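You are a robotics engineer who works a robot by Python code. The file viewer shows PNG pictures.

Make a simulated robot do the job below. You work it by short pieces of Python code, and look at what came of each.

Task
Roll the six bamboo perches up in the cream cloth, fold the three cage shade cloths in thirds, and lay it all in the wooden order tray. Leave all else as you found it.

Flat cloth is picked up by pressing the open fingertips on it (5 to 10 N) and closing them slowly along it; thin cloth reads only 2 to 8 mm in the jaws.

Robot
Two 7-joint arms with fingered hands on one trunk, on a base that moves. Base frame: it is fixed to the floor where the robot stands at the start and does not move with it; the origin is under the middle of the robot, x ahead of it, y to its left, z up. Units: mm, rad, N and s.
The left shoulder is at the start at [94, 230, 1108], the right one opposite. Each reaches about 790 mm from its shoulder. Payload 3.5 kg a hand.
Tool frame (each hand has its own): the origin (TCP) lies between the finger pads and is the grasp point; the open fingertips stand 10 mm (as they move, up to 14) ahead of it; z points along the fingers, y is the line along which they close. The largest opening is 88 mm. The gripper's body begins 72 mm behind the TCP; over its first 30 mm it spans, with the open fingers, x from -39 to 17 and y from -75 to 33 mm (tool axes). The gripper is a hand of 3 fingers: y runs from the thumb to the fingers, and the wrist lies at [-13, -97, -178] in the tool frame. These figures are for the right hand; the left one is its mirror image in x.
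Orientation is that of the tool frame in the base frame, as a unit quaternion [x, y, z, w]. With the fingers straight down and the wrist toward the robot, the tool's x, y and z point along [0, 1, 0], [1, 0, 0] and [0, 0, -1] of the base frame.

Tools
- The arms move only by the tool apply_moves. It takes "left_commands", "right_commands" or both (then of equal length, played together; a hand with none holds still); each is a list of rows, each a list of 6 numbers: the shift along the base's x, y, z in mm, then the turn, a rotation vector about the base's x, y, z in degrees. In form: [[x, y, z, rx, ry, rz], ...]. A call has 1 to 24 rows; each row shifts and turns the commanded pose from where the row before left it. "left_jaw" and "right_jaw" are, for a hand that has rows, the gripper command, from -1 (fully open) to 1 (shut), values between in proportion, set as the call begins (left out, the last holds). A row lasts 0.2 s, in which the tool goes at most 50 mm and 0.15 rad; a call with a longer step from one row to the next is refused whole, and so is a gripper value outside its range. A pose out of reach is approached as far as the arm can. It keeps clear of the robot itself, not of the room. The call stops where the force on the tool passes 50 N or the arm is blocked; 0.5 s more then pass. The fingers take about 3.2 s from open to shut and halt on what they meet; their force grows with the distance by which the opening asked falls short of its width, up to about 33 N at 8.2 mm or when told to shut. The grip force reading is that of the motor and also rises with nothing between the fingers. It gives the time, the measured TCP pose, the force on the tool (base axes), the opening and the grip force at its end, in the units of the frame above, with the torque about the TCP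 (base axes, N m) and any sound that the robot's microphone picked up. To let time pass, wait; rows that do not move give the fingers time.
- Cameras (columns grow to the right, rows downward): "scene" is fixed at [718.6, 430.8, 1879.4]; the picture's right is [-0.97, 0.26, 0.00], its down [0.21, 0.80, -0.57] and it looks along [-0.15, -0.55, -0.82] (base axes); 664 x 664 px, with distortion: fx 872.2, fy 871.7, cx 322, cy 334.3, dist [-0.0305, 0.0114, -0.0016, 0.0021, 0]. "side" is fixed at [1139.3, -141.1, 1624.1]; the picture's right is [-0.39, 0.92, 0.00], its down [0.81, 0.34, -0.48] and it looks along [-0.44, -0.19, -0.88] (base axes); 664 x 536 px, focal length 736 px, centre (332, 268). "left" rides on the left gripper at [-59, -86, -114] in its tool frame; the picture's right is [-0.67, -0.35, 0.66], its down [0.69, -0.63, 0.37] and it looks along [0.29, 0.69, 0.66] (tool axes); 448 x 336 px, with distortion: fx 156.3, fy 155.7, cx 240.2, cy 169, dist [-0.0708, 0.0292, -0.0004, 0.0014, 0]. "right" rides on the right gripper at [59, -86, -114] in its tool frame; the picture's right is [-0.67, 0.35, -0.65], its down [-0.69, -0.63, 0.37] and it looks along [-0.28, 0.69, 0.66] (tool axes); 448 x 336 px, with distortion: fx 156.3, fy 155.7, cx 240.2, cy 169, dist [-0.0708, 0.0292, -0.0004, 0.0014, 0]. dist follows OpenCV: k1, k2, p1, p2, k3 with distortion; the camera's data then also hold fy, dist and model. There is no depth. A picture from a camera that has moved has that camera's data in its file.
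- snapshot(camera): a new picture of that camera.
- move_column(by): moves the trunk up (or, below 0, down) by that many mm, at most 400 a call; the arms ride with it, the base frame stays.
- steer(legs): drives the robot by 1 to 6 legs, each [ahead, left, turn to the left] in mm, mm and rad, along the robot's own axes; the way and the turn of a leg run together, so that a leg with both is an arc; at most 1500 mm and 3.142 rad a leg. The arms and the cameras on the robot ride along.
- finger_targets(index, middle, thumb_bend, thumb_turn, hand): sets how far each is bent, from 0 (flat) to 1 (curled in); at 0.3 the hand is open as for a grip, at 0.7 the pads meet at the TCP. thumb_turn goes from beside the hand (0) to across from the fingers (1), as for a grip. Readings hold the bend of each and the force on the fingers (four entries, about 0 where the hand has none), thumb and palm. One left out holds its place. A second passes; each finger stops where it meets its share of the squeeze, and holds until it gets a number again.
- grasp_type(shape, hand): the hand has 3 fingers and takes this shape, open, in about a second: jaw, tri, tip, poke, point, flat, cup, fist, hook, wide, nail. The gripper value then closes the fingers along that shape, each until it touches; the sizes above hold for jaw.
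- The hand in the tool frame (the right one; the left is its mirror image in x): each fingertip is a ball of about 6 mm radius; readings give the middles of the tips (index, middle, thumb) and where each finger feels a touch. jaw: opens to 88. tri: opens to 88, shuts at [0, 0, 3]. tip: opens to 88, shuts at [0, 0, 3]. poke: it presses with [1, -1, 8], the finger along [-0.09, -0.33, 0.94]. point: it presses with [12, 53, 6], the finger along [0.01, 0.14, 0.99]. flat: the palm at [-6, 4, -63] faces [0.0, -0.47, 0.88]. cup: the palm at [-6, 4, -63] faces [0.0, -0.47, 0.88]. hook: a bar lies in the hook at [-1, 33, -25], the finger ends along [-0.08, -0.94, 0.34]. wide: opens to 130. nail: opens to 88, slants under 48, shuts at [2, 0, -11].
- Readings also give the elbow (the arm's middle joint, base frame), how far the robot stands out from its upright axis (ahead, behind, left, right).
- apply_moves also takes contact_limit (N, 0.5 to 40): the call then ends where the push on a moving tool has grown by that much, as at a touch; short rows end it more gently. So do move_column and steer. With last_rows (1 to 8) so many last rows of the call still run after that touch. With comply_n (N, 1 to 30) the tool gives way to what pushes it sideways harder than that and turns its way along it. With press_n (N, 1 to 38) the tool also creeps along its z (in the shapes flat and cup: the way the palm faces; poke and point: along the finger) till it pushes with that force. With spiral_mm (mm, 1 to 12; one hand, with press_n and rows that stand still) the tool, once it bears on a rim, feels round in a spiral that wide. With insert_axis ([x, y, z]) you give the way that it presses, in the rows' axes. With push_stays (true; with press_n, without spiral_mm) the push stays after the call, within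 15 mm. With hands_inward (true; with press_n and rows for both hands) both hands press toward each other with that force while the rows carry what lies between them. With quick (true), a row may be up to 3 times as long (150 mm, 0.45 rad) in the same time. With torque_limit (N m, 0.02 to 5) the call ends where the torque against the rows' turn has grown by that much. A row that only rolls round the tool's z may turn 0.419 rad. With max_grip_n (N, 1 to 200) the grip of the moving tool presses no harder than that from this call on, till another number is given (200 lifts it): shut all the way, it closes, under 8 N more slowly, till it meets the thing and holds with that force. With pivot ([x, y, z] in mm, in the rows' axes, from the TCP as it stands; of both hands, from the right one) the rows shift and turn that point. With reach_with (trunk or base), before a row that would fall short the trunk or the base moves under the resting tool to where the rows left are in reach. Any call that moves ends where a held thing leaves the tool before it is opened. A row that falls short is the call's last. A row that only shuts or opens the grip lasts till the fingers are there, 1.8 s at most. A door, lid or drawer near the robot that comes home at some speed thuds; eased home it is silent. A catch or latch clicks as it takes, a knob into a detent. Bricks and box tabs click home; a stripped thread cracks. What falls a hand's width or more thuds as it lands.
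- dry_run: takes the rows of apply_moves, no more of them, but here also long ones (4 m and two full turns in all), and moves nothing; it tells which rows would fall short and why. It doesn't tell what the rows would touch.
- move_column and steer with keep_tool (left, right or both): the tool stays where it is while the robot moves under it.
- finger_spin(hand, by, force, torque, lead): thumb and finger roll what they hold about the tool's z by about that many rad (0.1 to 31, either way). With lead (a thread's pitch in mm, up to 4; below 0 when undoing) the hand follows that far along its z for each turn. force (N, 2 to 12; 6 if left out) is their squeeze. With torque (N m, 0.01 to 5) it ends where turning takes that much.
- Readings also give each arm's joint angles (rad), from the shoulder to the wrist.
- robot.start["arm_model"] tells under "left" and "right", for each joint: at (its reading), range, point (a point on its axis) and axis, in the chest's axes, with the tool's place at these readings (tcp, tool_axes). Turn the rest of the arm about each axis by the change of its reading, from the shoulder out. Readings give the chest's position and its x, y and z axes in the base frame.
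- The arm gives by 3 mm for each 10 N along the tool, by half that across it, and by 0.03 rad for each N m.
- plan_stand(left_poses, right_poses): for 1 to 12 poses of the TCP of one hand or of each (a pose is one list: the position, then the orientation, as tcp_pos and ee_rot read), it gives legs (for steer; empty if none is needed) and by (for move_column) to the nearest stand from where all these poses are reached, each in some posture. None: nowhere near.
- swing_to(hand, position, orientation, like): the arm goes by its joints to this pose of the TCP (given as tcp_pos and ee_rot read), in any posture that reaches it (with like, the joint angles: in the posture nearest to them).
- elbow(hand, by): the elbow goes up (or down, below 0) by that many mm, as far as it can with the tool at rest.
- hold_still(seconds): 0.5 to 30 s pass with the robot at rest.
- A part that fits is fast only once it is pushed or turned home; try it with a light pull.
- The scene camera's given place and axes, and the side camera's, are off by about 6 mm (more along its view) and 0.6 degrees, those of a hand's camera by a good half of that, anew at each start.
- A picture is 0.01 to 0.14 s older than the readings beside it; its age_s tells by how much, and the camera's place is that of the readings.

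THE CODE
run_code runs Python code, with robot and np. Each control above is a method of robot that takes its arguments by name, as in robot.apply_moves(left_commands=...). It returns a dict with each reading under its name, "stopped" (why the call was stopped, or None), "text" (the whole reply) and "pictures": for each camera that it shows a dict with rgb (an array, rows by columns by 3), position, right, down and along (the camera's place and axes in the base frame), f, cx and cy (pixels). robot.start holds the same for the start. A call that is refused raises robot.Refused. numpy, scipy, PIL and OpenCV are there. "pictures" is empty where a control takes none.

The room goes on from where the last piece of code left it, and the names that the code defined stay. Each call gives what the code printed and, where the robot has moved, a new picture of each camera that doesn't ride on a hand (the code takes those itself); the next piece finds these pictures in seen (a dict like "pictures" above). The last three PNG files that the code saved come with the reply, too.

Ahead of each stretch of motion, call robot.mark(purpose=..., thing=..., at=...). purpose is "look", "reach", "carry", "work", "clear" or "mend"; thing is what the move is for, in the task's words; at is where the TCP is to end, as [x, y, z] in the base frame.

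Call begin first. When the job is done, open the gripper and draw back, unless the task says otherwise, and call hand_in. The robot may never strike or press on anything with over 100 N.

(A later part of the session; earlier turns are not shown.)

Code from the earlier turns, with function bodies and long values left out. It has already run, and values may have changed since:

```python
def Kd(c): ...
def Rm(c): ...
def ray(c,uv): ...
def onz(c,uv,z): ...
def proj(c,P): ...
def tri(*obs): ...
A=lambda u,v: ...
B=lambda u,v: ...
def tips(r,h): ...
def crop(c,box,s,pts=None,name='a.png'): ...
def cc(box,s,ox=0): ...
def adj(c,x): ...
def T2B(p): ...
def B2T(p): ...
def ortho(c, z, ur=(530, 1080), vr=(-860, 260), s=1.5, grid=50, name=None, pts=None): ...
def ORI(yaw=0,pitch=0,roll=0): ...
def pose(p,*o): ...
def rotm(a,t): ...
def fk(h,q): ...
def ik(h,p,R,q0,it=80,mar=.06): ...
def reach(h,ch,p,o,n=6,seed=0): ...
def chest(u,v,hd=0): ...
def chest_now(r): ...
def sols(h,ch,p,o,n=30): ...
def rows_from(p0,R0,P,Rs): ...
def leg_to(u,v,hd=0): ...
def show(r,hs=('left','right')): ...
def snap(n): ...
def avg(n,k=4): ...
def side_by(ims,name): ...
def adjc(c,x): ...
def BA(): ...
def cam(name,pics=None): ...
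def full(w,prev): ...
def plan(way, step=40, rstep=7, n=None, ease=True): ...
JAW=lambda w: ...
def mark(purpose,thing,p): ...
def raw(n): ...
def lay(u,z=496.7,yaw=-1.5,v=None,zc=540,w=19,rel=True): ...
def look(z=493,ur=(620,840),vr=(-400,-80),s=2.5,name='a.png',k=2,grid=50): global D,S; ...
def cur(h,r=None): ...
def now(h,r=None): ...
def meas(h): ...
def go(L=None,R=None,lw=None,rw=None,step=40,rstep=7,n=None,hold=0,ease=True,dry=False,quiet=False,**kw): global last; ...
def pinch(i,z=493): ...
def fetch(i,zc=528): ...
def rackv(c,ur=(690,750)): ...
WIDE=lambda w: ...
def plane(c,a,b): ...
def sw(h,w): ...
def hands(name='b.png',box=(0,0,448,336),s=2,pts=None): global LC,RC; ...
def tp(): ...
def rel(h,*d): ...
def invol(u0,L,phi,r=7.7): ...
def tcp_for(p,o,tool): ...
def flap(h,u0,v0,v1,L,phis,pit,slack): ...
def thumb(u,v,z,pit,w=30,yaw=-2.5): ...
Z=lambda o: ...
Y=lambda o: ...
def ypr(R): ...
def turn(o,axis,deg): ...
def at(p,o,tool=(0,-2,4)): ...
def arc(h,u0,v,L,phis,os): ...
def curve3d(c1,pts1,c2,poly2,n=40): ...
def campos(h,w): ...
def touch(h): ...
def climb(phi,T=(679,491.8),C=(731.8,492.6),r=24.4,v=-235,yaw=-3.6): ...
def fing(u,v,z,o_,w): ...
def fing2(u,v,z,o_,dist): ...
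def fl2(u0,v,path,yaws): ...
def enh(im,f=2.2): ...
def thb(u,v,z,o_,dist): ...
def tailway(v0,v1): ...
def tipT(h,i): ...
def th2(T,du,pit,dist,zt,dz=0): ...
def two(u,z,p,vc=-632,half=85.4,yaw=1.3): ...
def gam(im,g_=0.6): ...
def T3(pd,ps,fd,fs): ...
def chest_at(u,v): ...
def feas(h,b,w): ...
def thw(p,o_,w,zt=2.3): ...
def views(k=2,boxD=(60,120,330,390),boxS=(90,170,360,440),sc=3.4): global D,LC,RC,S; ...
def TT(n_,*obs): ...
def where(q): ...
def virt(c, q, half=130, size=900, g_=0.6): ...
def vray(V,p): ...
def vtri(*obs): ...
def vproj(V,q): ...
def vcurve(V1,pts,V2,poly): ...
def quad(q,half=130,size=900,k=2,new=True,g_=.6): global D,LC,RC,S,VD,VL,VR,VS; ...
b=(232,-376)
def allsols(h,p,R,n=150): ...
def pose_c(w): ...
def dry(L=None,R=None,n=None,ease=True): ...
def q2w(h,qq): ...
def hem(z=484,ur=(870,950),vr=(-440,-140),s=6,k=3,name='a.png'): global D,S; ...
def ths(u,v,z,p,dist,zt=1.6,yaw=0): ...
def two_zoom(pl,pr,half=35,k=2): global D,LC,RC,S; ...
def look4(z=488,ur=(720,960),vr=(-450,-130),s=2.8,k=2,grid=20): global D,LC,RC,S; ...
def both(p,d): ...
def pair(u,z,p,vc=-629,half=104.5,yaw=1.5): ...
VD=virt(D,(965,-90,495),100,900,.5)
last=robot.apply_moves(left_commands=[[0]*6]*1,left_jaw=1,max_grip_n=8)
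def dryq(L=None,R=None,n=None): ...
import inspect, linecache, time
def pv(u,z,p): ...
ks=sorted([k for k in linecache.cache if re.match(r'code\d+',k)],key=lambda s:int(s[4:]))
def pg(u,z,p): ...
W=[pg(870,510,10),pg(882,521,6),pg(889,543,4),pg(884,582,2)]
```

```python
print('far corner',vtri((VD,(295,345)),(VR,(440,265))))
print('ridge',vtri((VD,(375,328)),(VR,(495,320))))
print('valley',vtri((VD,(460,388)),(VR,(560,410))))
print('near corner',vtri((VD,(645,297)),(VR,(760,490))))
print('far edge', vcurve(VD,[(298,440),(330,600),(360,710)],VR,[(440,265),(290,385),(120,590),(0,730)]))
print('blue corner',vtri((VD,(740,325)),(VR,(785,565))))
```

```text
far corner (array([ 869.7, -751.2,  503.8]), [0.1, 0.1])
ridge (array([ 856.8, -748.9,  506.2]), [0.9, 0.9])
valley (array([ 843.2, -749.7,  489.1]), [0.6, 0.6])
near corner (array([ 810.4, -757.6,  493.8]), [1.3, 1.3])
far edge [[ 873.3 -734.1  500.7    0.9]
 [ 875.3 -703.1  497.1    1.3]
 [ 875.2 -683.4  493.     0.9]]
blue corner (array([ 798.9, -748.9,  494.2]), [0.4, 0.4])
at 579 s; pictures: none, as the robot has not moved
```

```python
D=avg('side',6);S=avg('scene',6)
q=(965,90,495)
VD=virt(D,q,100,900,.6);VS=virt(S,q,100,900,.6)
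for V in(VD,VS):V['dist']=np.linalg.norm(T2B(q)-V['o'])
side_by([VD['im'],VS['im']],'a.png')
side_by([gam(ortho(c,490,(860,1080),(0,190),4.5,20),.7) for c in(S,D)],'b.png')
print(b)
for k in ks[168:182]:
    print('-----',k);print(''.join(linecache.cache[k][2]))
```

```text
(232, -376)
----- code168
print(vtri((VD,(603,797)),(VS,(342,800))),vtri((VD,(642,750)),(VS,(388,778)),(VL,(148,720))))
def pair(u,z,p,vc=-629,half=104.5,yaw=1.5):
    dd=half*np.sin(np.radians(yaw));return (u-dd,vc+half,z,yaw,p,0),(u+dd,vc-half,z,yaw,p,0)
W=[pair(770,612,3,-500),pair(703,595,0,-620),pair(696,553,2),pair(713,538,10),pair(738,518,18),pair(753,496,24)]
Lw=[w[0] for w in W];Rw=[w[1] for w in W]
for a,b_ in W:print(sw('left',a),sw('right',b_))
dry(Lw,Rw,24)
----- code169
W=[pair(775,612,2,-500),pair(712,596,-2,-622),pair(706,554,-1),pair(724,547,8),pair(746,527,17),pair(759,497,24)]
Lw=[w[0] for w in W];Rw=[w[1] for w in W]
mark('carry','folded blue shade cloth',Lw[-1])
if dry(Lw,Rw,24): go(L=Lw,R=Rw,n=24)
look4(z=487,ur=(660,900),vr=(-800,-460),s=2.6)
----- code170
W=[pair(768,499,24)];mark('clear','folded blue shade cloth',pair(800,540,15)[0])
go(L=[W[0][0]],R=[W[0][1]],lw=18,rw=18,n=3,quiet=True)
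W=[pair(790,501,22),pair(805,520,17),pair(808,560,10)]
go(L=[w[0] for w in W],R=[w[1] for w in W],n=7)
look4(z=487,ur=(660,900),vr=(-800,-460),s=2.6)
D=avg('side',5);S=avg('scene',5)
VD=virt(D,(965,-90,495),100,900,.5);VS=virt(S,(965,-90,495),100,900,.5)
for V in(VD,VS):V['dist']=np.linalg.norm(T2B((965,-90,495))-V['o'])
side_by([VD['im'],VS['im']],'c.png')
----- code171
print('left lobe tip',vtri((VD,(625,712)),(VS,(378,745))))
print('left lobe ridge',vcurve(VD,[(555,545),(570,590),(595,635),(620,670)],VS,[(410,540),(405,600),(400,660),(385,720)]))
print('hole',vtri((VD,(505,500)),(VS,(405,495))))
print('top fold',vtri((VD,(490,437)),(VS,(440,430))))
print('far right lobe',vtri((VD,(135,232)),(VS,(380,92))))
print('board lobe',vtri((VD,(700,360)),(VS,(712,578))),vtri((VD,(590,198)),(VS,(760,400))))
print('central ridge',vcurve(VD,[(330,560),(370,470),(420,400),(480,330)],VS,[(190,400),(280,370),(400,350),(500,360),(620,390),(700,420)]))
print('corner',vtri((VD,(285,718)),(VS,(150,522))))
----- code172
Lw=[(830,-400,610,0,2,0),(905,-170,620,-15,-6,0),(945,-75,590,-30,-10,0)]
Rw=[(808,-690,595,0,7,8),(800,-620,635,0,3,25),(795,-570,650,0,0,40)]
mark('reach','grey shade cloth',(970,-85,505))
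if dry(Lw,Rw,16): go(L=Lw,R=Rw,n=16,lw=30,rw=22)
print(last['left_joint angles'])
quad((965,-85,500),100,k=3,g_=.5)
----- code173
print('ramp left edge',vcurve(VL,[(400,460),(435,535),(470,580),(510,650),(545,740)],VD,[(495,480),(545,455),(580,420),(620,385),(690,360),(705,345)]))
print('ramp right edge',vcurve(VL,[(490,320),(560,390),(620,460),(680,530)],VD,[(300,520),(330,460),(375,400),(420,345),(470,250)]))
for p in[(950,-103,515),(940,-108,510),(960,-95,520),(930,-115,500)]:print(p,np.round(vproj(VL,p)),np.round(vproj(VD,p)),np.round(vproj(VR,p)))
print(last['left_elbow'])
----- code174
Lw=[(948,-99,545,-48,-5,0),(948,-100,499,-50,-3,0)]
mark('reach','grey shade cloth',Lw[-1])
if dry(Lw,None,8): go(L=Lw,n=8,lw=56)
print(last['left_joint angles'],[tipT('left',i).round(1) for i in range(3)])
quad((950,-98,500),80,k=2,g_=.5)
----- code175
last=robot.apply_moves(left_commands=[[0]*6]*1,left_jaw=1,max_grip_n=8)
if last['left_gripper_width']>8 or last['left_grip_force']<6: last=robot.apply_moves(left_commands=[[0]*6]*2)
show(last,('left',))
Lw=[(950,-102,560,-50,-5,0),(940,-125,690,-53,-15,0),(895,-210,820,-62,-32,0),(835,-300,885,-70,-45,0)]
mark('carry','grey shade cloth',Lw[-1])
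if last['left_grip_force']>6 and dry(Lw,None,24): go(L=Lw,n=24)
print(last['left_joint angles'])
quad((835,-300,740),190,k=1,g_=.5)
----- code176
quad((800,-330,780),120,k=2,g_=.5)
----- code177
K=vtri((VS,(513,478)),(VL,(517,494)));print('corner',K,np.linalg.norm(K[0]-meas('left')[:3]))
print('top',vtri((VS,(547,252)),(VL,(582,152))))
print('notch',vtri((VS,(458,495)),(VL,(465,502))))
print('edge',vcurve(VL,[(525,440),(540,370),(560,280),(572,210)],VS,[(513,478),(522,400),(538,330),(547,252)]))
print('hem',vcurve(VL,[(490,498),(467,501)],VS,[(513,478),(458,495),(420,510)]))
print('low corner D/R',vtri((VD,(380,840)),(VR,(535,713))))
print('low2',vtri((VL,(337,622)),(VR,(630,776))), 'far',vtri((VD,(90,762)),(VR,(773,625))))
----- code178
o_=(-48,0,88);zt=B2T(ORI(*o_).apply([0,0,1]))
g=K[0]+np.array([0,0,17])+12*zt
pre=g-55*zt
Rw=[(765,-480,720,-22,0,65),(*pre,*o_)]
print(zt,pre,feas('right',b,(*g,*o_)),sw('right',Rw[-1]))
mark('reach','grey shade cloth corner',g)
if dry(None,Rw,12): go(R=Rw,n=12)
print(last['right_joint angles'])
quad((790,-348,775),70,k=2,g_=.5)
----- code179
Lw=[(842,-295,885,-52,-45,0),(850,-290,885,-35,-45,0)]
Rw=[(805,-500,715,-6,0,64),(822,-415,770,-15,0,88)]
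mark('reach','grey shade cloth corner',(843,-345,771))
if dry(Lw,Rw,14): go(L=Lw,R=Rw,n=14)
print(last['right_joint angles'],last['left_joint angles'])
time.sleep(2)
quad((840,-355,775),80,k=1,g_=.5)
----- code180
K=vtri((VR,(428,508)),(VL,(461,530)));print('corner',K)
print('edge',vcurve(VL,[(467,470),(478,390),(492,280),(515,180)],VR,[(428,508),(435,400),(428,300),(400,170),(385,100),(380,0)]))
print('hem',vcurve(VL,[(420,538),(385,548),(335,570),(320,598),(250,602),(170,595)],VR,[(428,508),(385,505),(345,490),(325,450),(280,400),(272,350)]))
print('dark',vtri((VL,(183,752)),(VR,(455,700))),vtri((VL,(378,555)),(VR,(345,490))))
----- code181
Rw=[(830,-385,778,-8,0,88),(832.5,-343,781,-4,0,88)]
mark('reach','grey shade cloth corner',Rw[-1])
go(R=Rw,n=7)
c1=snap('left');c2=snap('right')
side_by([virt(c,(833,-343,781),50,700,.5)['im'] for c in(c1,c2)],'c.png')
at 579 s; pictures: a.png, b.png
```

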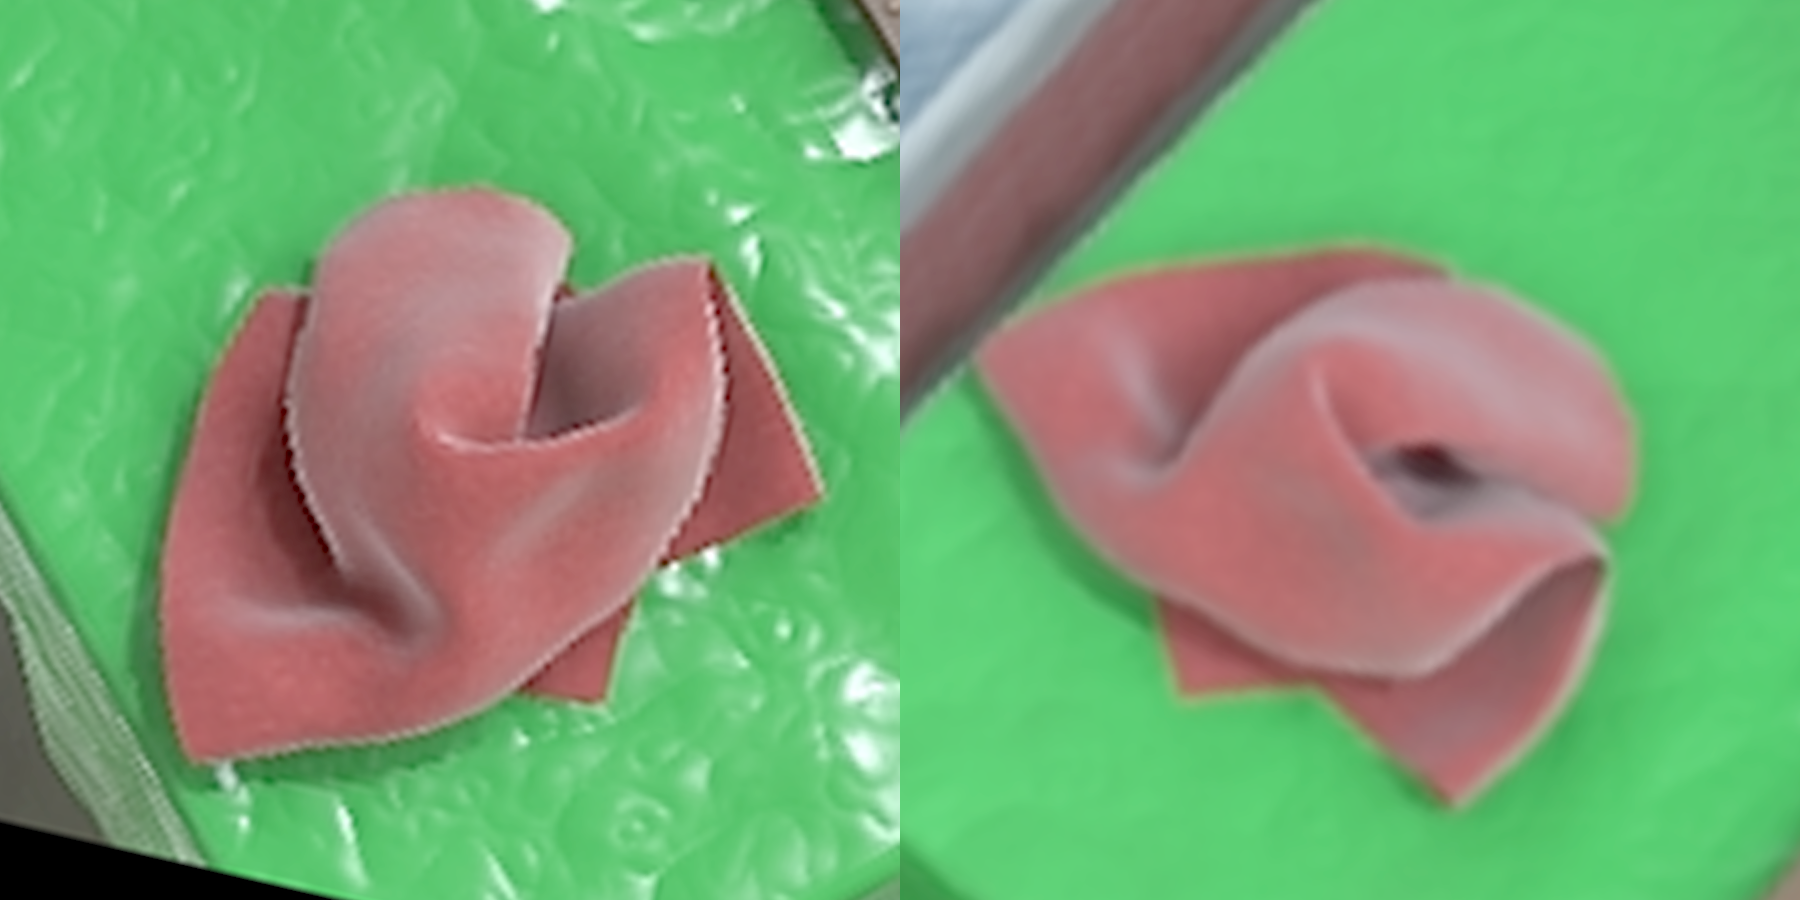

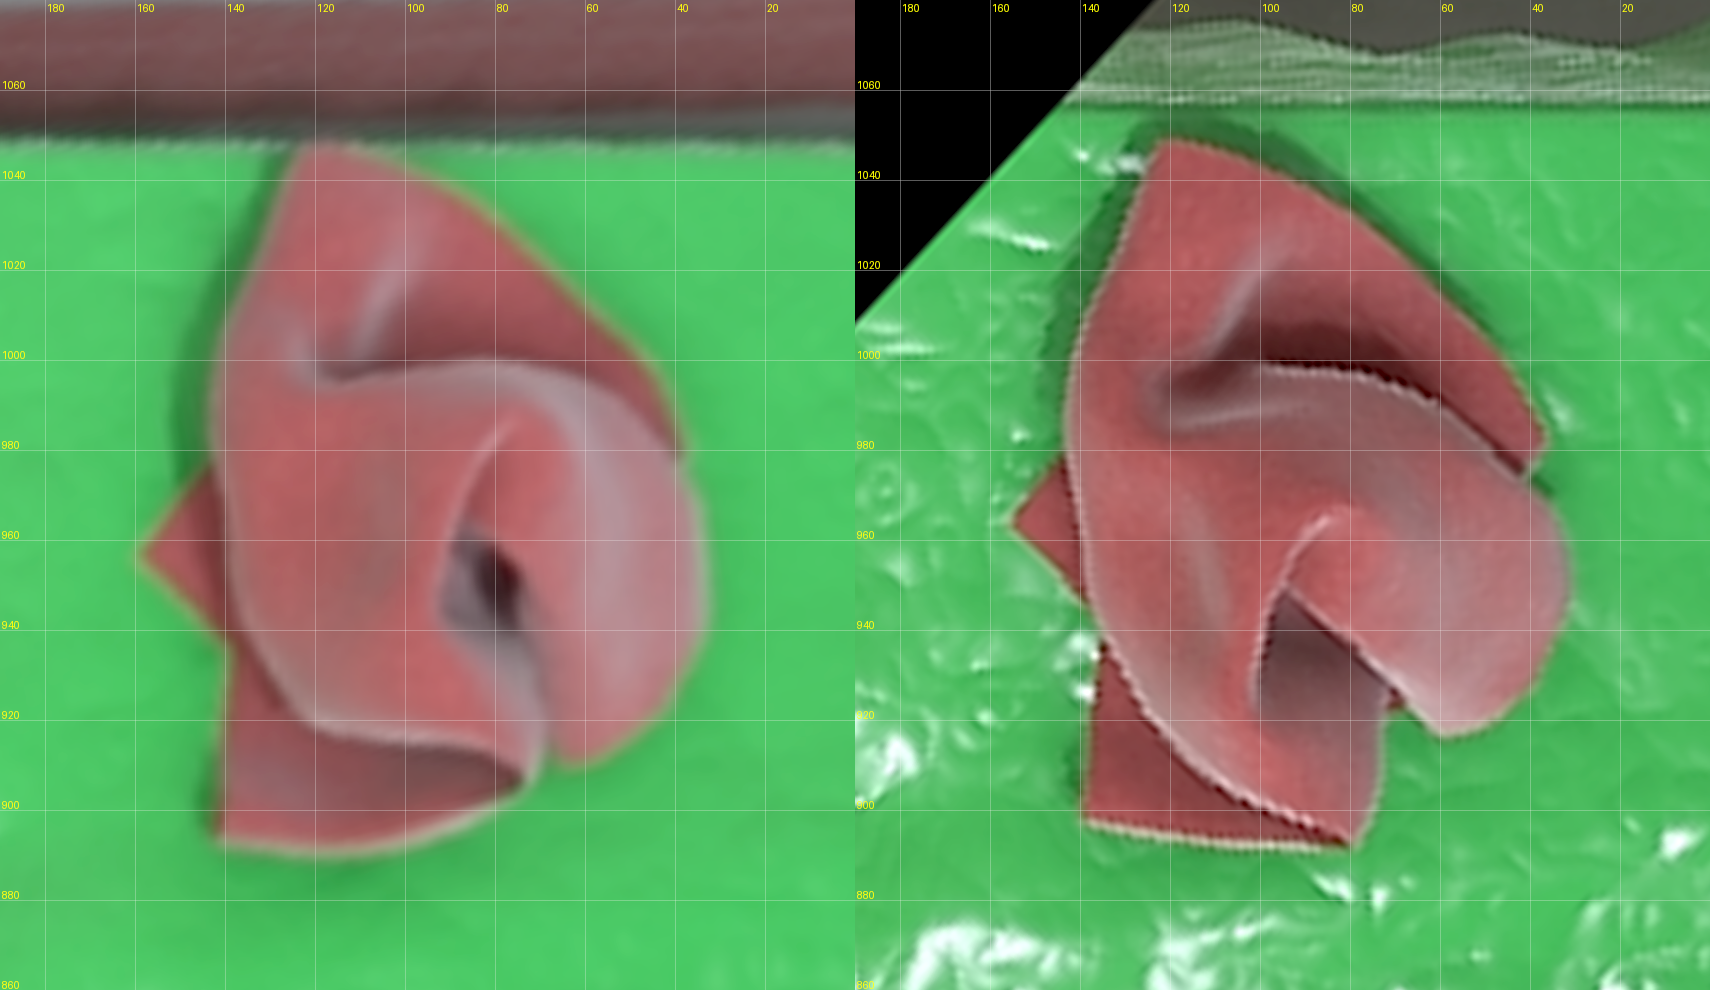

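```python
hemS=[(705,555),(660,560),(610,590),(570,640),(530,675),(480,675),(400,668),(330,635),(250,585),(180,520),(120,420),(75,355)]
print('apex',vtri((VD,(708,262)),(VS,(705,555))))
print('hem\n',vcurve(VD,[(716,295),(722,330),(724,400),(710,470),(675,540),(630,597),(560,655),(500,697),(420,730),(300,748)],VS,hemS))
print('low hem\n',vcurve(VD,[(735,310),(760,360),(800,440),(822,492)],VS,[(705,555),(700,620),(670,690),(620,750),(555,805)]))
print('inner ridge\n',vcurve(VD,[(640,405),(590,432),(520,445),(455,445),(430,420)],VS,[(560,525),(520,525),(470,475),(430,420),(412,365)]))
print('crease\n',vcurve(VD,[(685,260),(660,265),(630,280),(600,295),(560,310)],VS,[(705,555),(700,535),(680,515),(640,495),(580,480)]))
print('lobe2 tip',vtri((VD,(570,240)),(VS,(725,515))))
print('lobe2 edge\n',vcurve(VD,[(560,280),(548,320),(535,370),(525,430)],VS,[(725,515),(690,515),(640,490),(580,470),(540,445),(500,445)]))
print('far ridge\n',vcurve(VD,[(340,560),(305,490),(288,420),(300,330),(320,260)],VS,[(280,460),(320,400),(360,345),(420,300),(500,278),(560,280)]))
for w in [(915,95,510,-58,-5,0),(915,95,510,-58,-15,0),(915,95,510,-30,-10,0),(915,95,510,-75,-5,-10),(915,95,510,-60,0,20),(915,95,510,-60,0,-20),(915,95,510,20,-10,0)]:
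    print(w,sw('left',w),feas('left',b,w))
```

```text
apex (array([897.5,  85.9, 519.4]), [0.5, 0.5])
hem
 [[ 901.5   95.4  527.2    0.5]
 [ 904.1  102.6  526.3    0.5]
 [ 909.4  113.7  512.8    0.5]
 [ 916.9  122.4  493.9    0.6]
 [ 931.5  132.   492.     0.7]
 [ 946.3  137.7  489.4    0.4]
 [ 966.6  141.8  491.7    0.4]
 [ 983.5  144.5  498.1    0.2]
 [1004.7  146.7  525.7    0.2]
 [1028.4  136.1  518.     0.2]]
low hem
 [[893.8  93.8 495.7   0.6]
 [892.8 104.3 485.    0.3]
 [893.9 124.3 482.    0.3]
 [895.7 137.  481.6   0.3]]
inner ridge
 [[928.7 109.2 530.6   0.3]
 [949.2 120.1 585.6   0.1]
 [956.3 105.  535.2   0.1]
 [962.2  87.3 484.6   0.2]
 [958.5  69.1 436.9   0.2]]
crease
 [[903.7  85.7 529.4   0.2]
 [907.6  82.2 521.7   0.1]
 [914.1  80.7 516.3   0.3]
 [920.7  79.2 510.8   0.3]
 [928.   74.7 497.2   0.4]]
lobe2 tip (array([914. ,  55.8, 474.6]), [0.6, 0.6])
lobe2 edge
 [[922.8  66.1 486.    0.4]
 [932.   76.1 500.4   0.1]
 [943.2  89.1 521.3   0.4]
 [951.4  99.2 518.5  32.9]]
far ridge
 [[997.8  98.1 487.3   0.3]
 [997.5  82.1 495.3   0.2]
 [993.3  67.1 499.1   0.5]
 [981.1  51.  501.6   0.4]
 [969.5  39.5 502.7  20.4]]
(915, 95, 510, -58, -5, 0) (array([867., 197., 679.]), 609) None
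(915, 95, 510, -58, -15, 0) (array([852., 220., 657.]), 620) None
(915, 95, 510, -30, -10, 0) (array([812., 169., 668.]), 558) (np.float64(0.85), [0.86, 0.97, -0.08, 0.88, 1.93, -1.06, -0.8])
(915, 95, 510, -75, -5, -10) (array([928., 214., 674.]), 666) None
(915, 95, 510, -60, 0, 20) (array([824., 155., 682.]), 553) (np.float64(0.89), [0.92, 0.76, 0.33, 0.92, 1.55, -1.46, -1.22])
(915, 95, 510, -60, 0, -20) (array([930., 216., 673.]), 669) None
(915, 95, 510, 20, -10, 0) (array([792.,  64., 668.]), 490) (np.float64(1.14), [0.75, 1.11, -0.41, 1.38, 0.69, -0.85, 1.16])
at 579 s; pictures: none, as the robot has not moved
```

```python
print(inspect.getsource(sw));print(last['left_joint angles'],last['right_joint angles'])
for y in(-70,-78,-85):
  for p in(0,6,12):
    for r in(25,33,42):
        w=(919,95,508,y,p,r);print(w[3:],sw('left',w)[1],feas('left',b,w))
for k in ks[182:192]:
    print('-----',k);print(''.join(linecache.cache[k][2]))
```

```text
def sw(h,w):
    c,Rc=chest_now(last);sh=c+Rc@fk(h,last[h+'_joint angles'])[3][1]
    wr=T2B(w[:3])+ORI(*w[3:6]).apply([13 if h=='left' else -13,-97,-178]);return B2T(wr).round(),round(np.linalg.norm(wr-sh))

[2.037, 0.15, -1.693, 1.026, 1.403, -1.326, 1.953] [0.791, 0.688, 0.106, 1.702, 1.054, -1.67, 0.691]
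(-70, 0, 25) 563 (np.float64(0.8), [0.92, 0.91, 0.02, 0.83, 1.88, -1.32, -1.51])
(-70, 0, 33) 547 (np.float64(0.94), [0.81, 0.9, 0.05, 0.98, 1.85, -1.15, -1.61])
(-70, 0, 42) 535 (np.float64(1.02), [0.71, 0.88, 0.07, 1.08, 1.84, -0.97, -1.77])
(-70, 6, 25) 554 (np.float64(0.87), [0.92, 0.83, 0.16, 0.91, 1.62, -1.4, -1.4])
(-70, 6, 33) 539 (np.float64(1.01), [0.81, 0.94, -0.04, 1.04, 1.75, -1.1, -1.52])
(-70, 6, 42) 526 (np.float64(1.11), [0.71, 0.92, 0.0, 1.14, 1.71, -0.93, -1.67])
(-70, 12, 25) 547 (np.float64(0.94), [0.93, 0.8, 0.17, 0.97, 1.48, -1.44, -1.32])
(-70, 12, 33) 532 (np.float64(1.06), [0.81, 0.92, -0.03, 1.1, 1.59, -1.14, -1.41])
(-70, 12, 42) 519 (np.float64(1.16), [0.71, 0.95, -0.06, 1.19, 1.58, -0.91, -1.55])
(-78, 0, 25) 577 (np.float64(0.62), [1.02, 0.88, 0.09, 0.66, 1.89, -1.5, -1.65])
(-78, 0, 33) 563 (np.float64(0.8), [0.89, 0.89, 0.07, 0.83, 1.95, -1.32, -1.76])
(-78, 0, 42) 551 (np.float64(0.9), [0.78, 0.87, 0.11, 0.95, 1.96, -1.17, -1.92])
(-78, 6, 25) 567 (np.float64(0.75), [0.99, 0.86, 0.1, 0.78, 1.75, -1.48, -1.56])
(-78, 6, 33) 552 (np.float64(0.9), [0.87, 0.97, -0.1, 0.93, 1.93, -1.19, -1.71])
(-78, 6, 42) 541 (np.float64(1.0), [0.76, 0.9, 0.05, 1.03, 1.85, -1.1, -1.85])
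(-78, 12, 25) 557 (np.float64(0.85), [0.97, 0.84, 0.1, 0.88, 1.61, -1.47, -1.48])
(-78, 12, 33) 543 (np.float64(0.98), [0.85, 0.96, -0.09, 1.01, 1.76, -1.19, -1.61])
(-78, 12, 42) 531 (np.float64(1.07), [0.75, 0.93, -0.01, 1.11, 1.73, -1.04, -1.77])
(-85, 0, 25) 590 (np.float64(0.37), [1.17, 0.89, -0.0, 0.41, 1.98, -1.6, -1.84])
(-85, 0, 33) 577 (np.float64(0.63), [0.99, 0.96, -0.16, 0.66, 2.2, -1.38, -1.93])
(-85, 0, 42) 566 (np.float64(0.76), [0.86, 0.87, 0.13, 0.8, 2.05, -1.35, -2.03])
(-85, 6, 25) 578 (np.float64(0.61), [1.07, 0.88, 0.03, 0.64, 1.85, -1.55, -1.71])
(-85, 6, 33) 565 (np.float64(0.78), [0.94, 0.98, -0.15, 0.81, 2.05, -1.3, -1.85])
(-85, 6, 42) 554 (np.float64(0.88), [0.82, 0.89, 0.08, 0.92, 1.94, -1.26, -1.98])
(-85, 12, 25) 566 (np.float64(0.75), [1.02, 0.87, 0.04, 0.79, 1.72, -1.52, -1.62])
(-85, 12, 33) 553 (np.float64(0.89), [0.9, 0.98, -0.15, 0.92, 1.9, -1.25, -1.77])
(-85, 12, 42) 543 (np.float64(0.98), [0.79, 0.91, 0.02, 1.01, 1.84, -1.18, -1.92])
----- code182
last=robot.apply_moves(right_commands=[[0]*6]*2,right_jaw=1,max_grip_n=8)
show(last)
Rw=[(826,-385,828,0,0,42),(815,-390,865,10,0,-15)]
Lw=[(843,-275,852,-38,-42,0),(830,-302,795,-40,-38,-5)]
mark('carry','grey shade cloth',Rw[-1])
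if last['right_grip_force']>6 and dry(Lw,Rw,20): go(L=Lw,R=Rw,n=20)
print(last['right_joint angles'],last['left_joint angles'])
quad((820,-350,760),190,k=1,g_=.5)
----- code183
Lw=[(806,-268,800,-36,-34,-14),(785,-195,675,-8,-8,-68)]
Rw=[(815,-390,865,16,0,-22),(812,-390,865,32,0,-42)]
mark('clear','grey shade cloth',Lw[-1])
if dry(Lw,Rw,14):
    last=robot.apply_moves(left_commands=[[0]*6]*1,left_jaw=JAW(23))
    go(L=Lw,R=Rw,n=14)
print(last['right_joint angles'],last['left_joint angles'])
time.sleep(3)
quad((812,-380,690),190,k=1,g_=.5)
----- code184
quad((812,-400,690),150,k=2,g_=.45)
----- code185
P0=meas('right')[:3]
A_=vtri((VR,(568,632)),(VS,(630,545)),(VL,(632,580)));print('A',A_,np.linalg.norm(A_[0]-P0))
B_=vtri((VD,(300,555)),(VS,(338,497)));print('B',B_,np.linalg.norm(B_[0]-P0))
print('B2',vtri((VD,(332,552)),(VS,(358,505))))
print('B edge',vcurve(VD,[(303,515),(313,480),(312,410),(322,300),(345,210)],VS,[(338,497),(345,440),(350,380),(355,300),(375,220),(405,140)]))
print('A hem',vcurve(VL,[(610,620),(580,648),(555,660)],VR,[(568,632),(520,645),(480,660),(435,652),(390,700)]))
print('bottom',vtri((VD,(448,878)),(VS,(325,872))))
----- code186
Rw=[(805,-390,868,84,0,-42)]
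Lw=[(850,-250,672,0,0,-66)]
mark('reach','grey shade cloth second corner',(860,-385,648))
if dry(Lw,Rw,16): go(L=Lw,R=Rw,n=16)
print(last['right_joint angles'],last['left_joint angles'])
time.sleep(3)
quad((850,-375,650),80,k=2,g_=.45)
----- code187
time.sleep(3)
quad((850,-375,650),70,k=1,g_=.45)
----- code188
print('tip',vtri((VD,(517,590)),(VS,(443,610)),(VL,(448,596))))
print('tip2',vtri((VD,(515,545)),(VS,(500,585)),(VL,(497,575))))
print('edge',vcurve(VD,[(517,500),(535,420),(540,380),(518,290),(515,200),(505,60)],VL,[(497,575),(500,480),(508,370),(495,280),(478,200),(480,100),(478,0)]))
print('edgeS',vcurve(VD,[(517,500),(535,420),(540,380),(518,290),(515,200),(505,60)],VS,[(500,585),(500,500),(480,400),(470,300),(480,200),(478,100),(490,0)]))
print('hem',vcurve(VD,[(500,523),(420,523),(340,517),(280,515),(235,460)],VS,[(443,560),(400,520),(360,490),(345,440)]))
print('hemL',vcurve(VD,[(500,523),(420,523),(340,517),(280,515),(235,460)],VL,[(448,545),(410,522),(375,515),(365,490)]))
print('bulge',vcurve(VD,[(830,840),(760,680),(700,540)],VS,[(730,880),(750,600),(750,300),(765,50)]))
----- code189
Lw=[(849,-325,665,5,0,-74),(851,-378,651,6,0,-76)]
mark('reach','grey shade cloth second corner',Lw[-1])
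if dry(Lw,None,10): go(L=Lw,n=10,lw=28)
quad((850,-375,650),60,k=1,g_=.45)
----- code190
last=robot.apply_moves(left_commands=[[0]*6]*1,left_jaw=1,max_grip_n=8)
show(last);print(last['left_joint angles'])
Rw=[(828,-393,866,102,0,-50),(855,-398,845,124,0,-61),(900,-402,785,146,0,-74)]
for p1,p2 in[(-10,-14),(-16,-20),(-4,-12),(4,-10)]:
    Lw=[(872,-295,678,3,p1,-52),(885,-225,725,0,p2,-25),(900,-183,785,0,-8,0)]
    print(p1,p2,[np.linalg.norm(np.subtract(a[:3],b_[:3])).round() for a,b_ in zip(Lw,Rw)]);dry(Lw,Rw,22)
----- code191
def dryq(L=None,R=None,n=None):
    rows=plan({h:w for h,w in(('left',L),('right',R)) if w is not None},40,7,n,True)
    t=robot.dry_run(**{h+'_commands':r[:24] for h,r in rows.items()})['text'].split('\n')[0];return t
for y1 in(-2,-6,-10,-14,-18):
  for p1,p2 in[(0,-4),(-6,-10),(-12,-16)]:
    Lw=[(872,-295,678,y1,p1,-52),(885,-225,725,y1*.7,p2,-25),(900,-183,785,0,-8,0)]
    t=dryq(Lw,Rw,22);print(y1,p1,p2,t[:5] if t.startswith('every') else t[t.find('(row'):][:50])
at 579 s; pictures: none, as the robot has not moved
```

```python
Rw=[(850,-733,545,0,3,0),(842,-733,518,0,4,0),(851,-733,508,0,4,0),(861,-733,501.5,0,4,0)]
mark('work','grey shade cloth',Rw[-1])
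if dry(None,Rw,11): go(R=Rw,n=11)
print([tipT('right',i).round(1) for i in range(3)])
quad((850,-730,497),70,k=2)
```

```text
11 ['every row is in reach']
R T [ 863.48 -732.25  500.3 ] ypr [0.25 3.59 0.17] F [-0.93 -2.37 -0.2 ] w 19.9 g 0.0 ff [0.1, 0.0, 0.1, 0.0, 0.0, 0.0]
t 581.5
[array([ 878.2, -727.8,  496.1]), array([ 878.8, -742. ,  495.8]), array([ 847.8, -731.8,  499.2])]
at 582 s; pictures: scene, side, a.png, b.png
```

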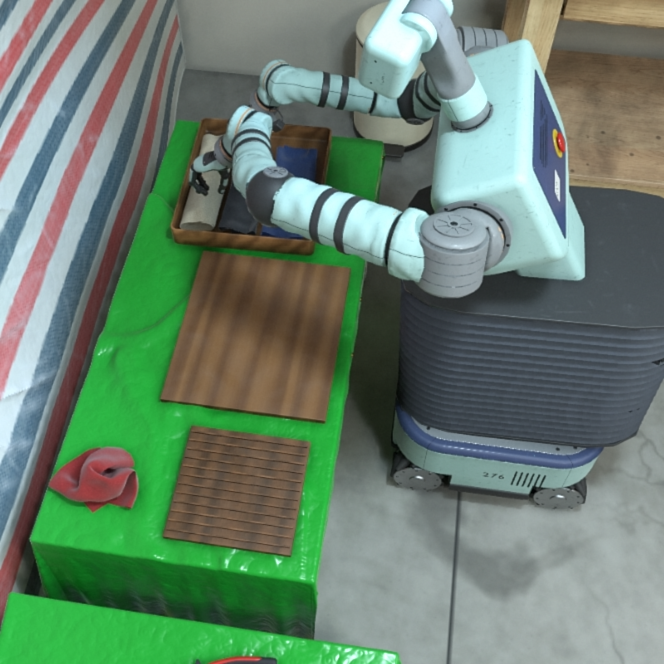

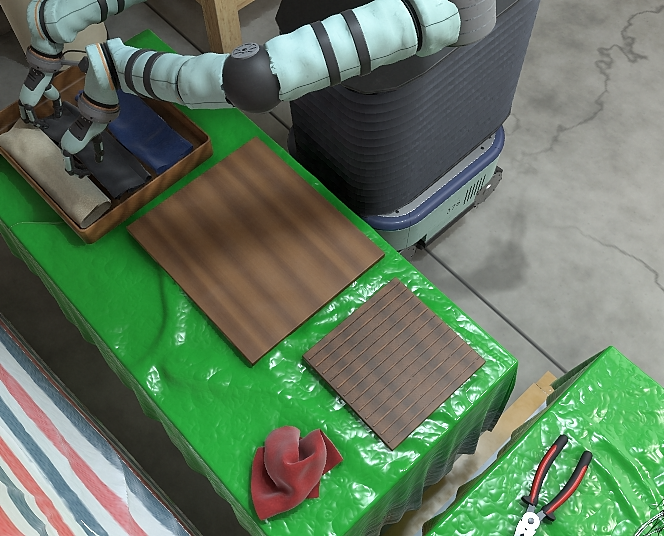

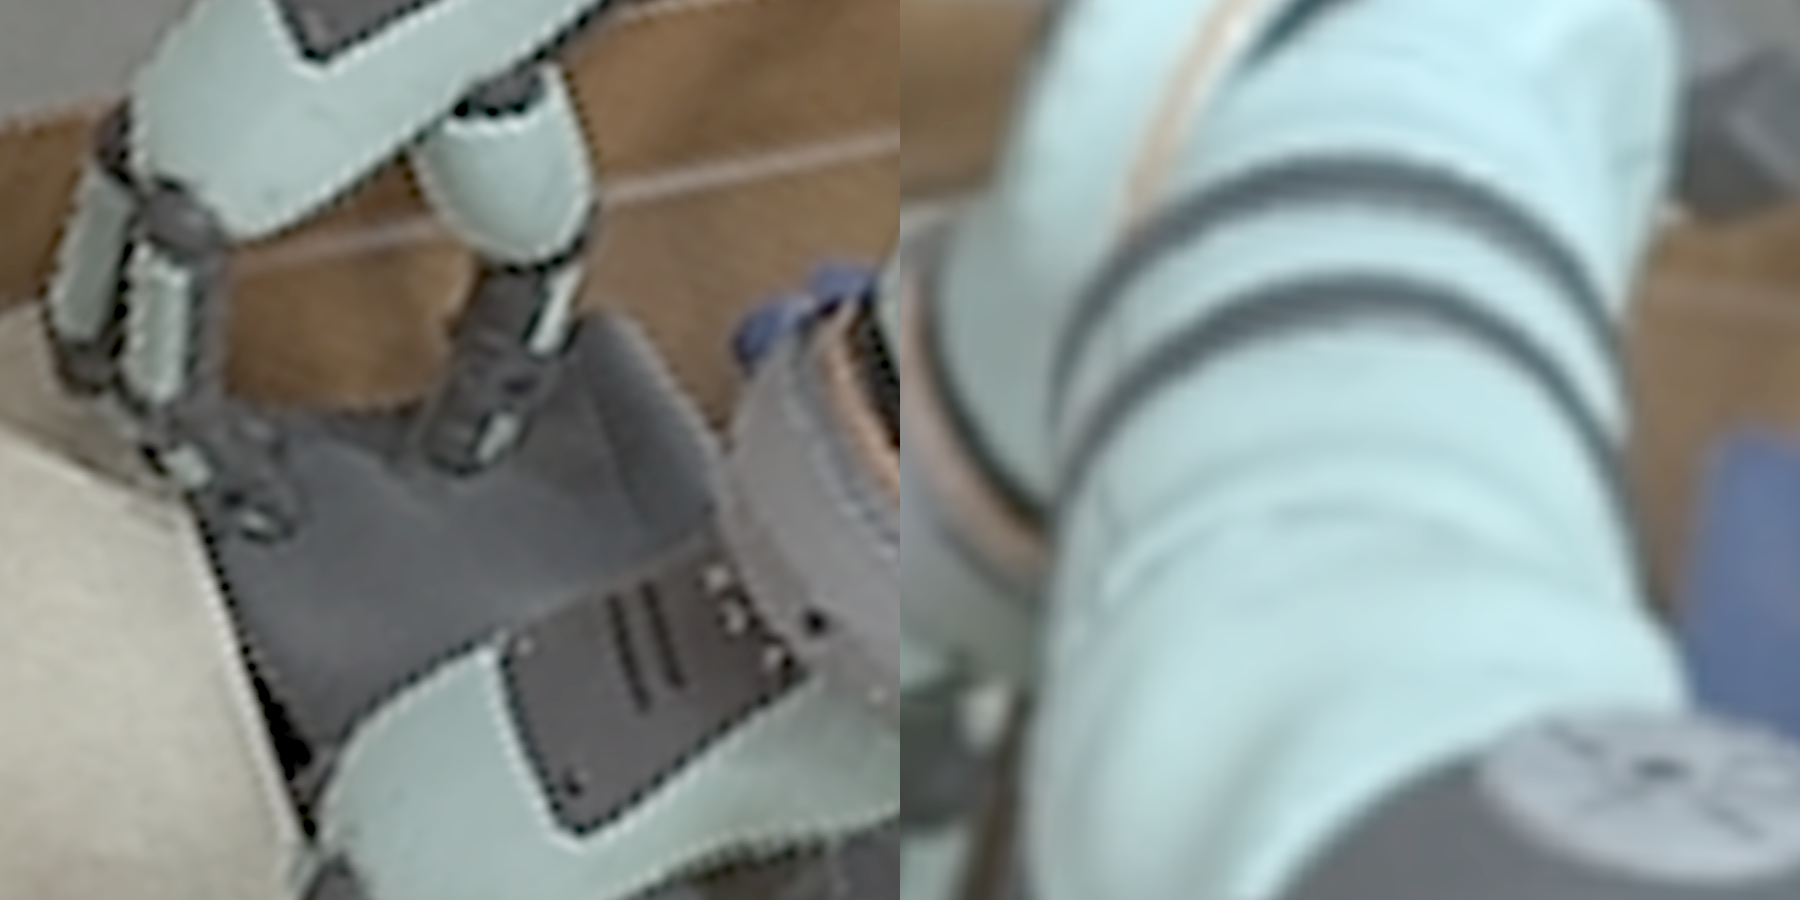

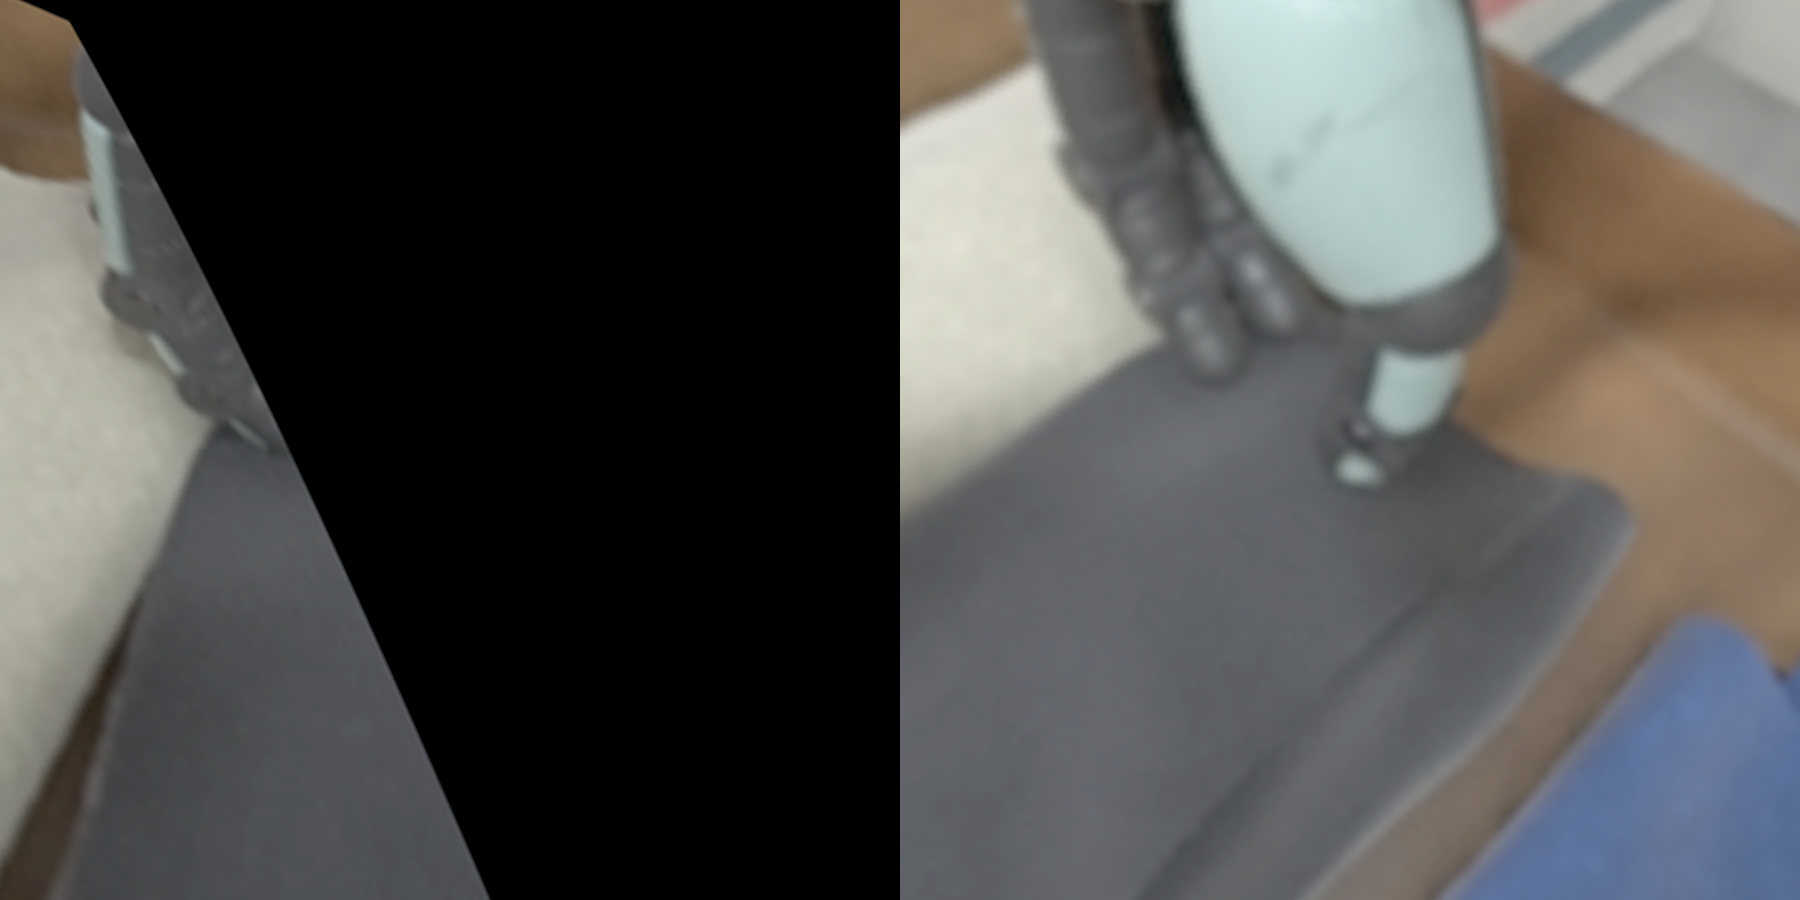

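```python
Lw=[(850,-300,625,-16,0,6),(865,-30,612,-56,2,24),(893,88,556,-80,5,33)]
Rw=[(859,-733,535,0,3,0),(830,-680,615,0,3,14),(795,-570,650,0,0,40)]
mark('reach','red shade cloth',(919,95,508))
if dry(Lw,Rw,22):
    go(L=Lw,R=Rw,n=22,lw=46,rw=20)
    print(last['left_joint angles'])
    quad((925,92,505),70,k=3)
    side_by([gam(ortho(c,490,(660,1000),(-820,-440),2.3,20),.7) for c in(S,D)],'c.png')
```

```text
22 ['every row is in reach']
L T [893.77  88.63 556.1 ] ypr [-79.95   4.86  32.93] F [-1.12  2.57 -0.7 ] w 44.2 g 0.0 ff [0.0, 0.0, 0.0, 0.0, 0.0, 0.0]
R T [ 796.89 -568.84  648.6 ] ypr [-0.12 -0.34 39.85] F [-3.86 -4.41  0.  ] w 21.0 g 0.1 ff [0.0, 0.0, 0.0, 0.0, 0.1, 0.1]
t 587.2
[1.817, 1.463, -2.18, 1.227, 0.133, 0.674, 0.183]
at 587 s; pictures: scene, side, a.png, b.png, c.png
```

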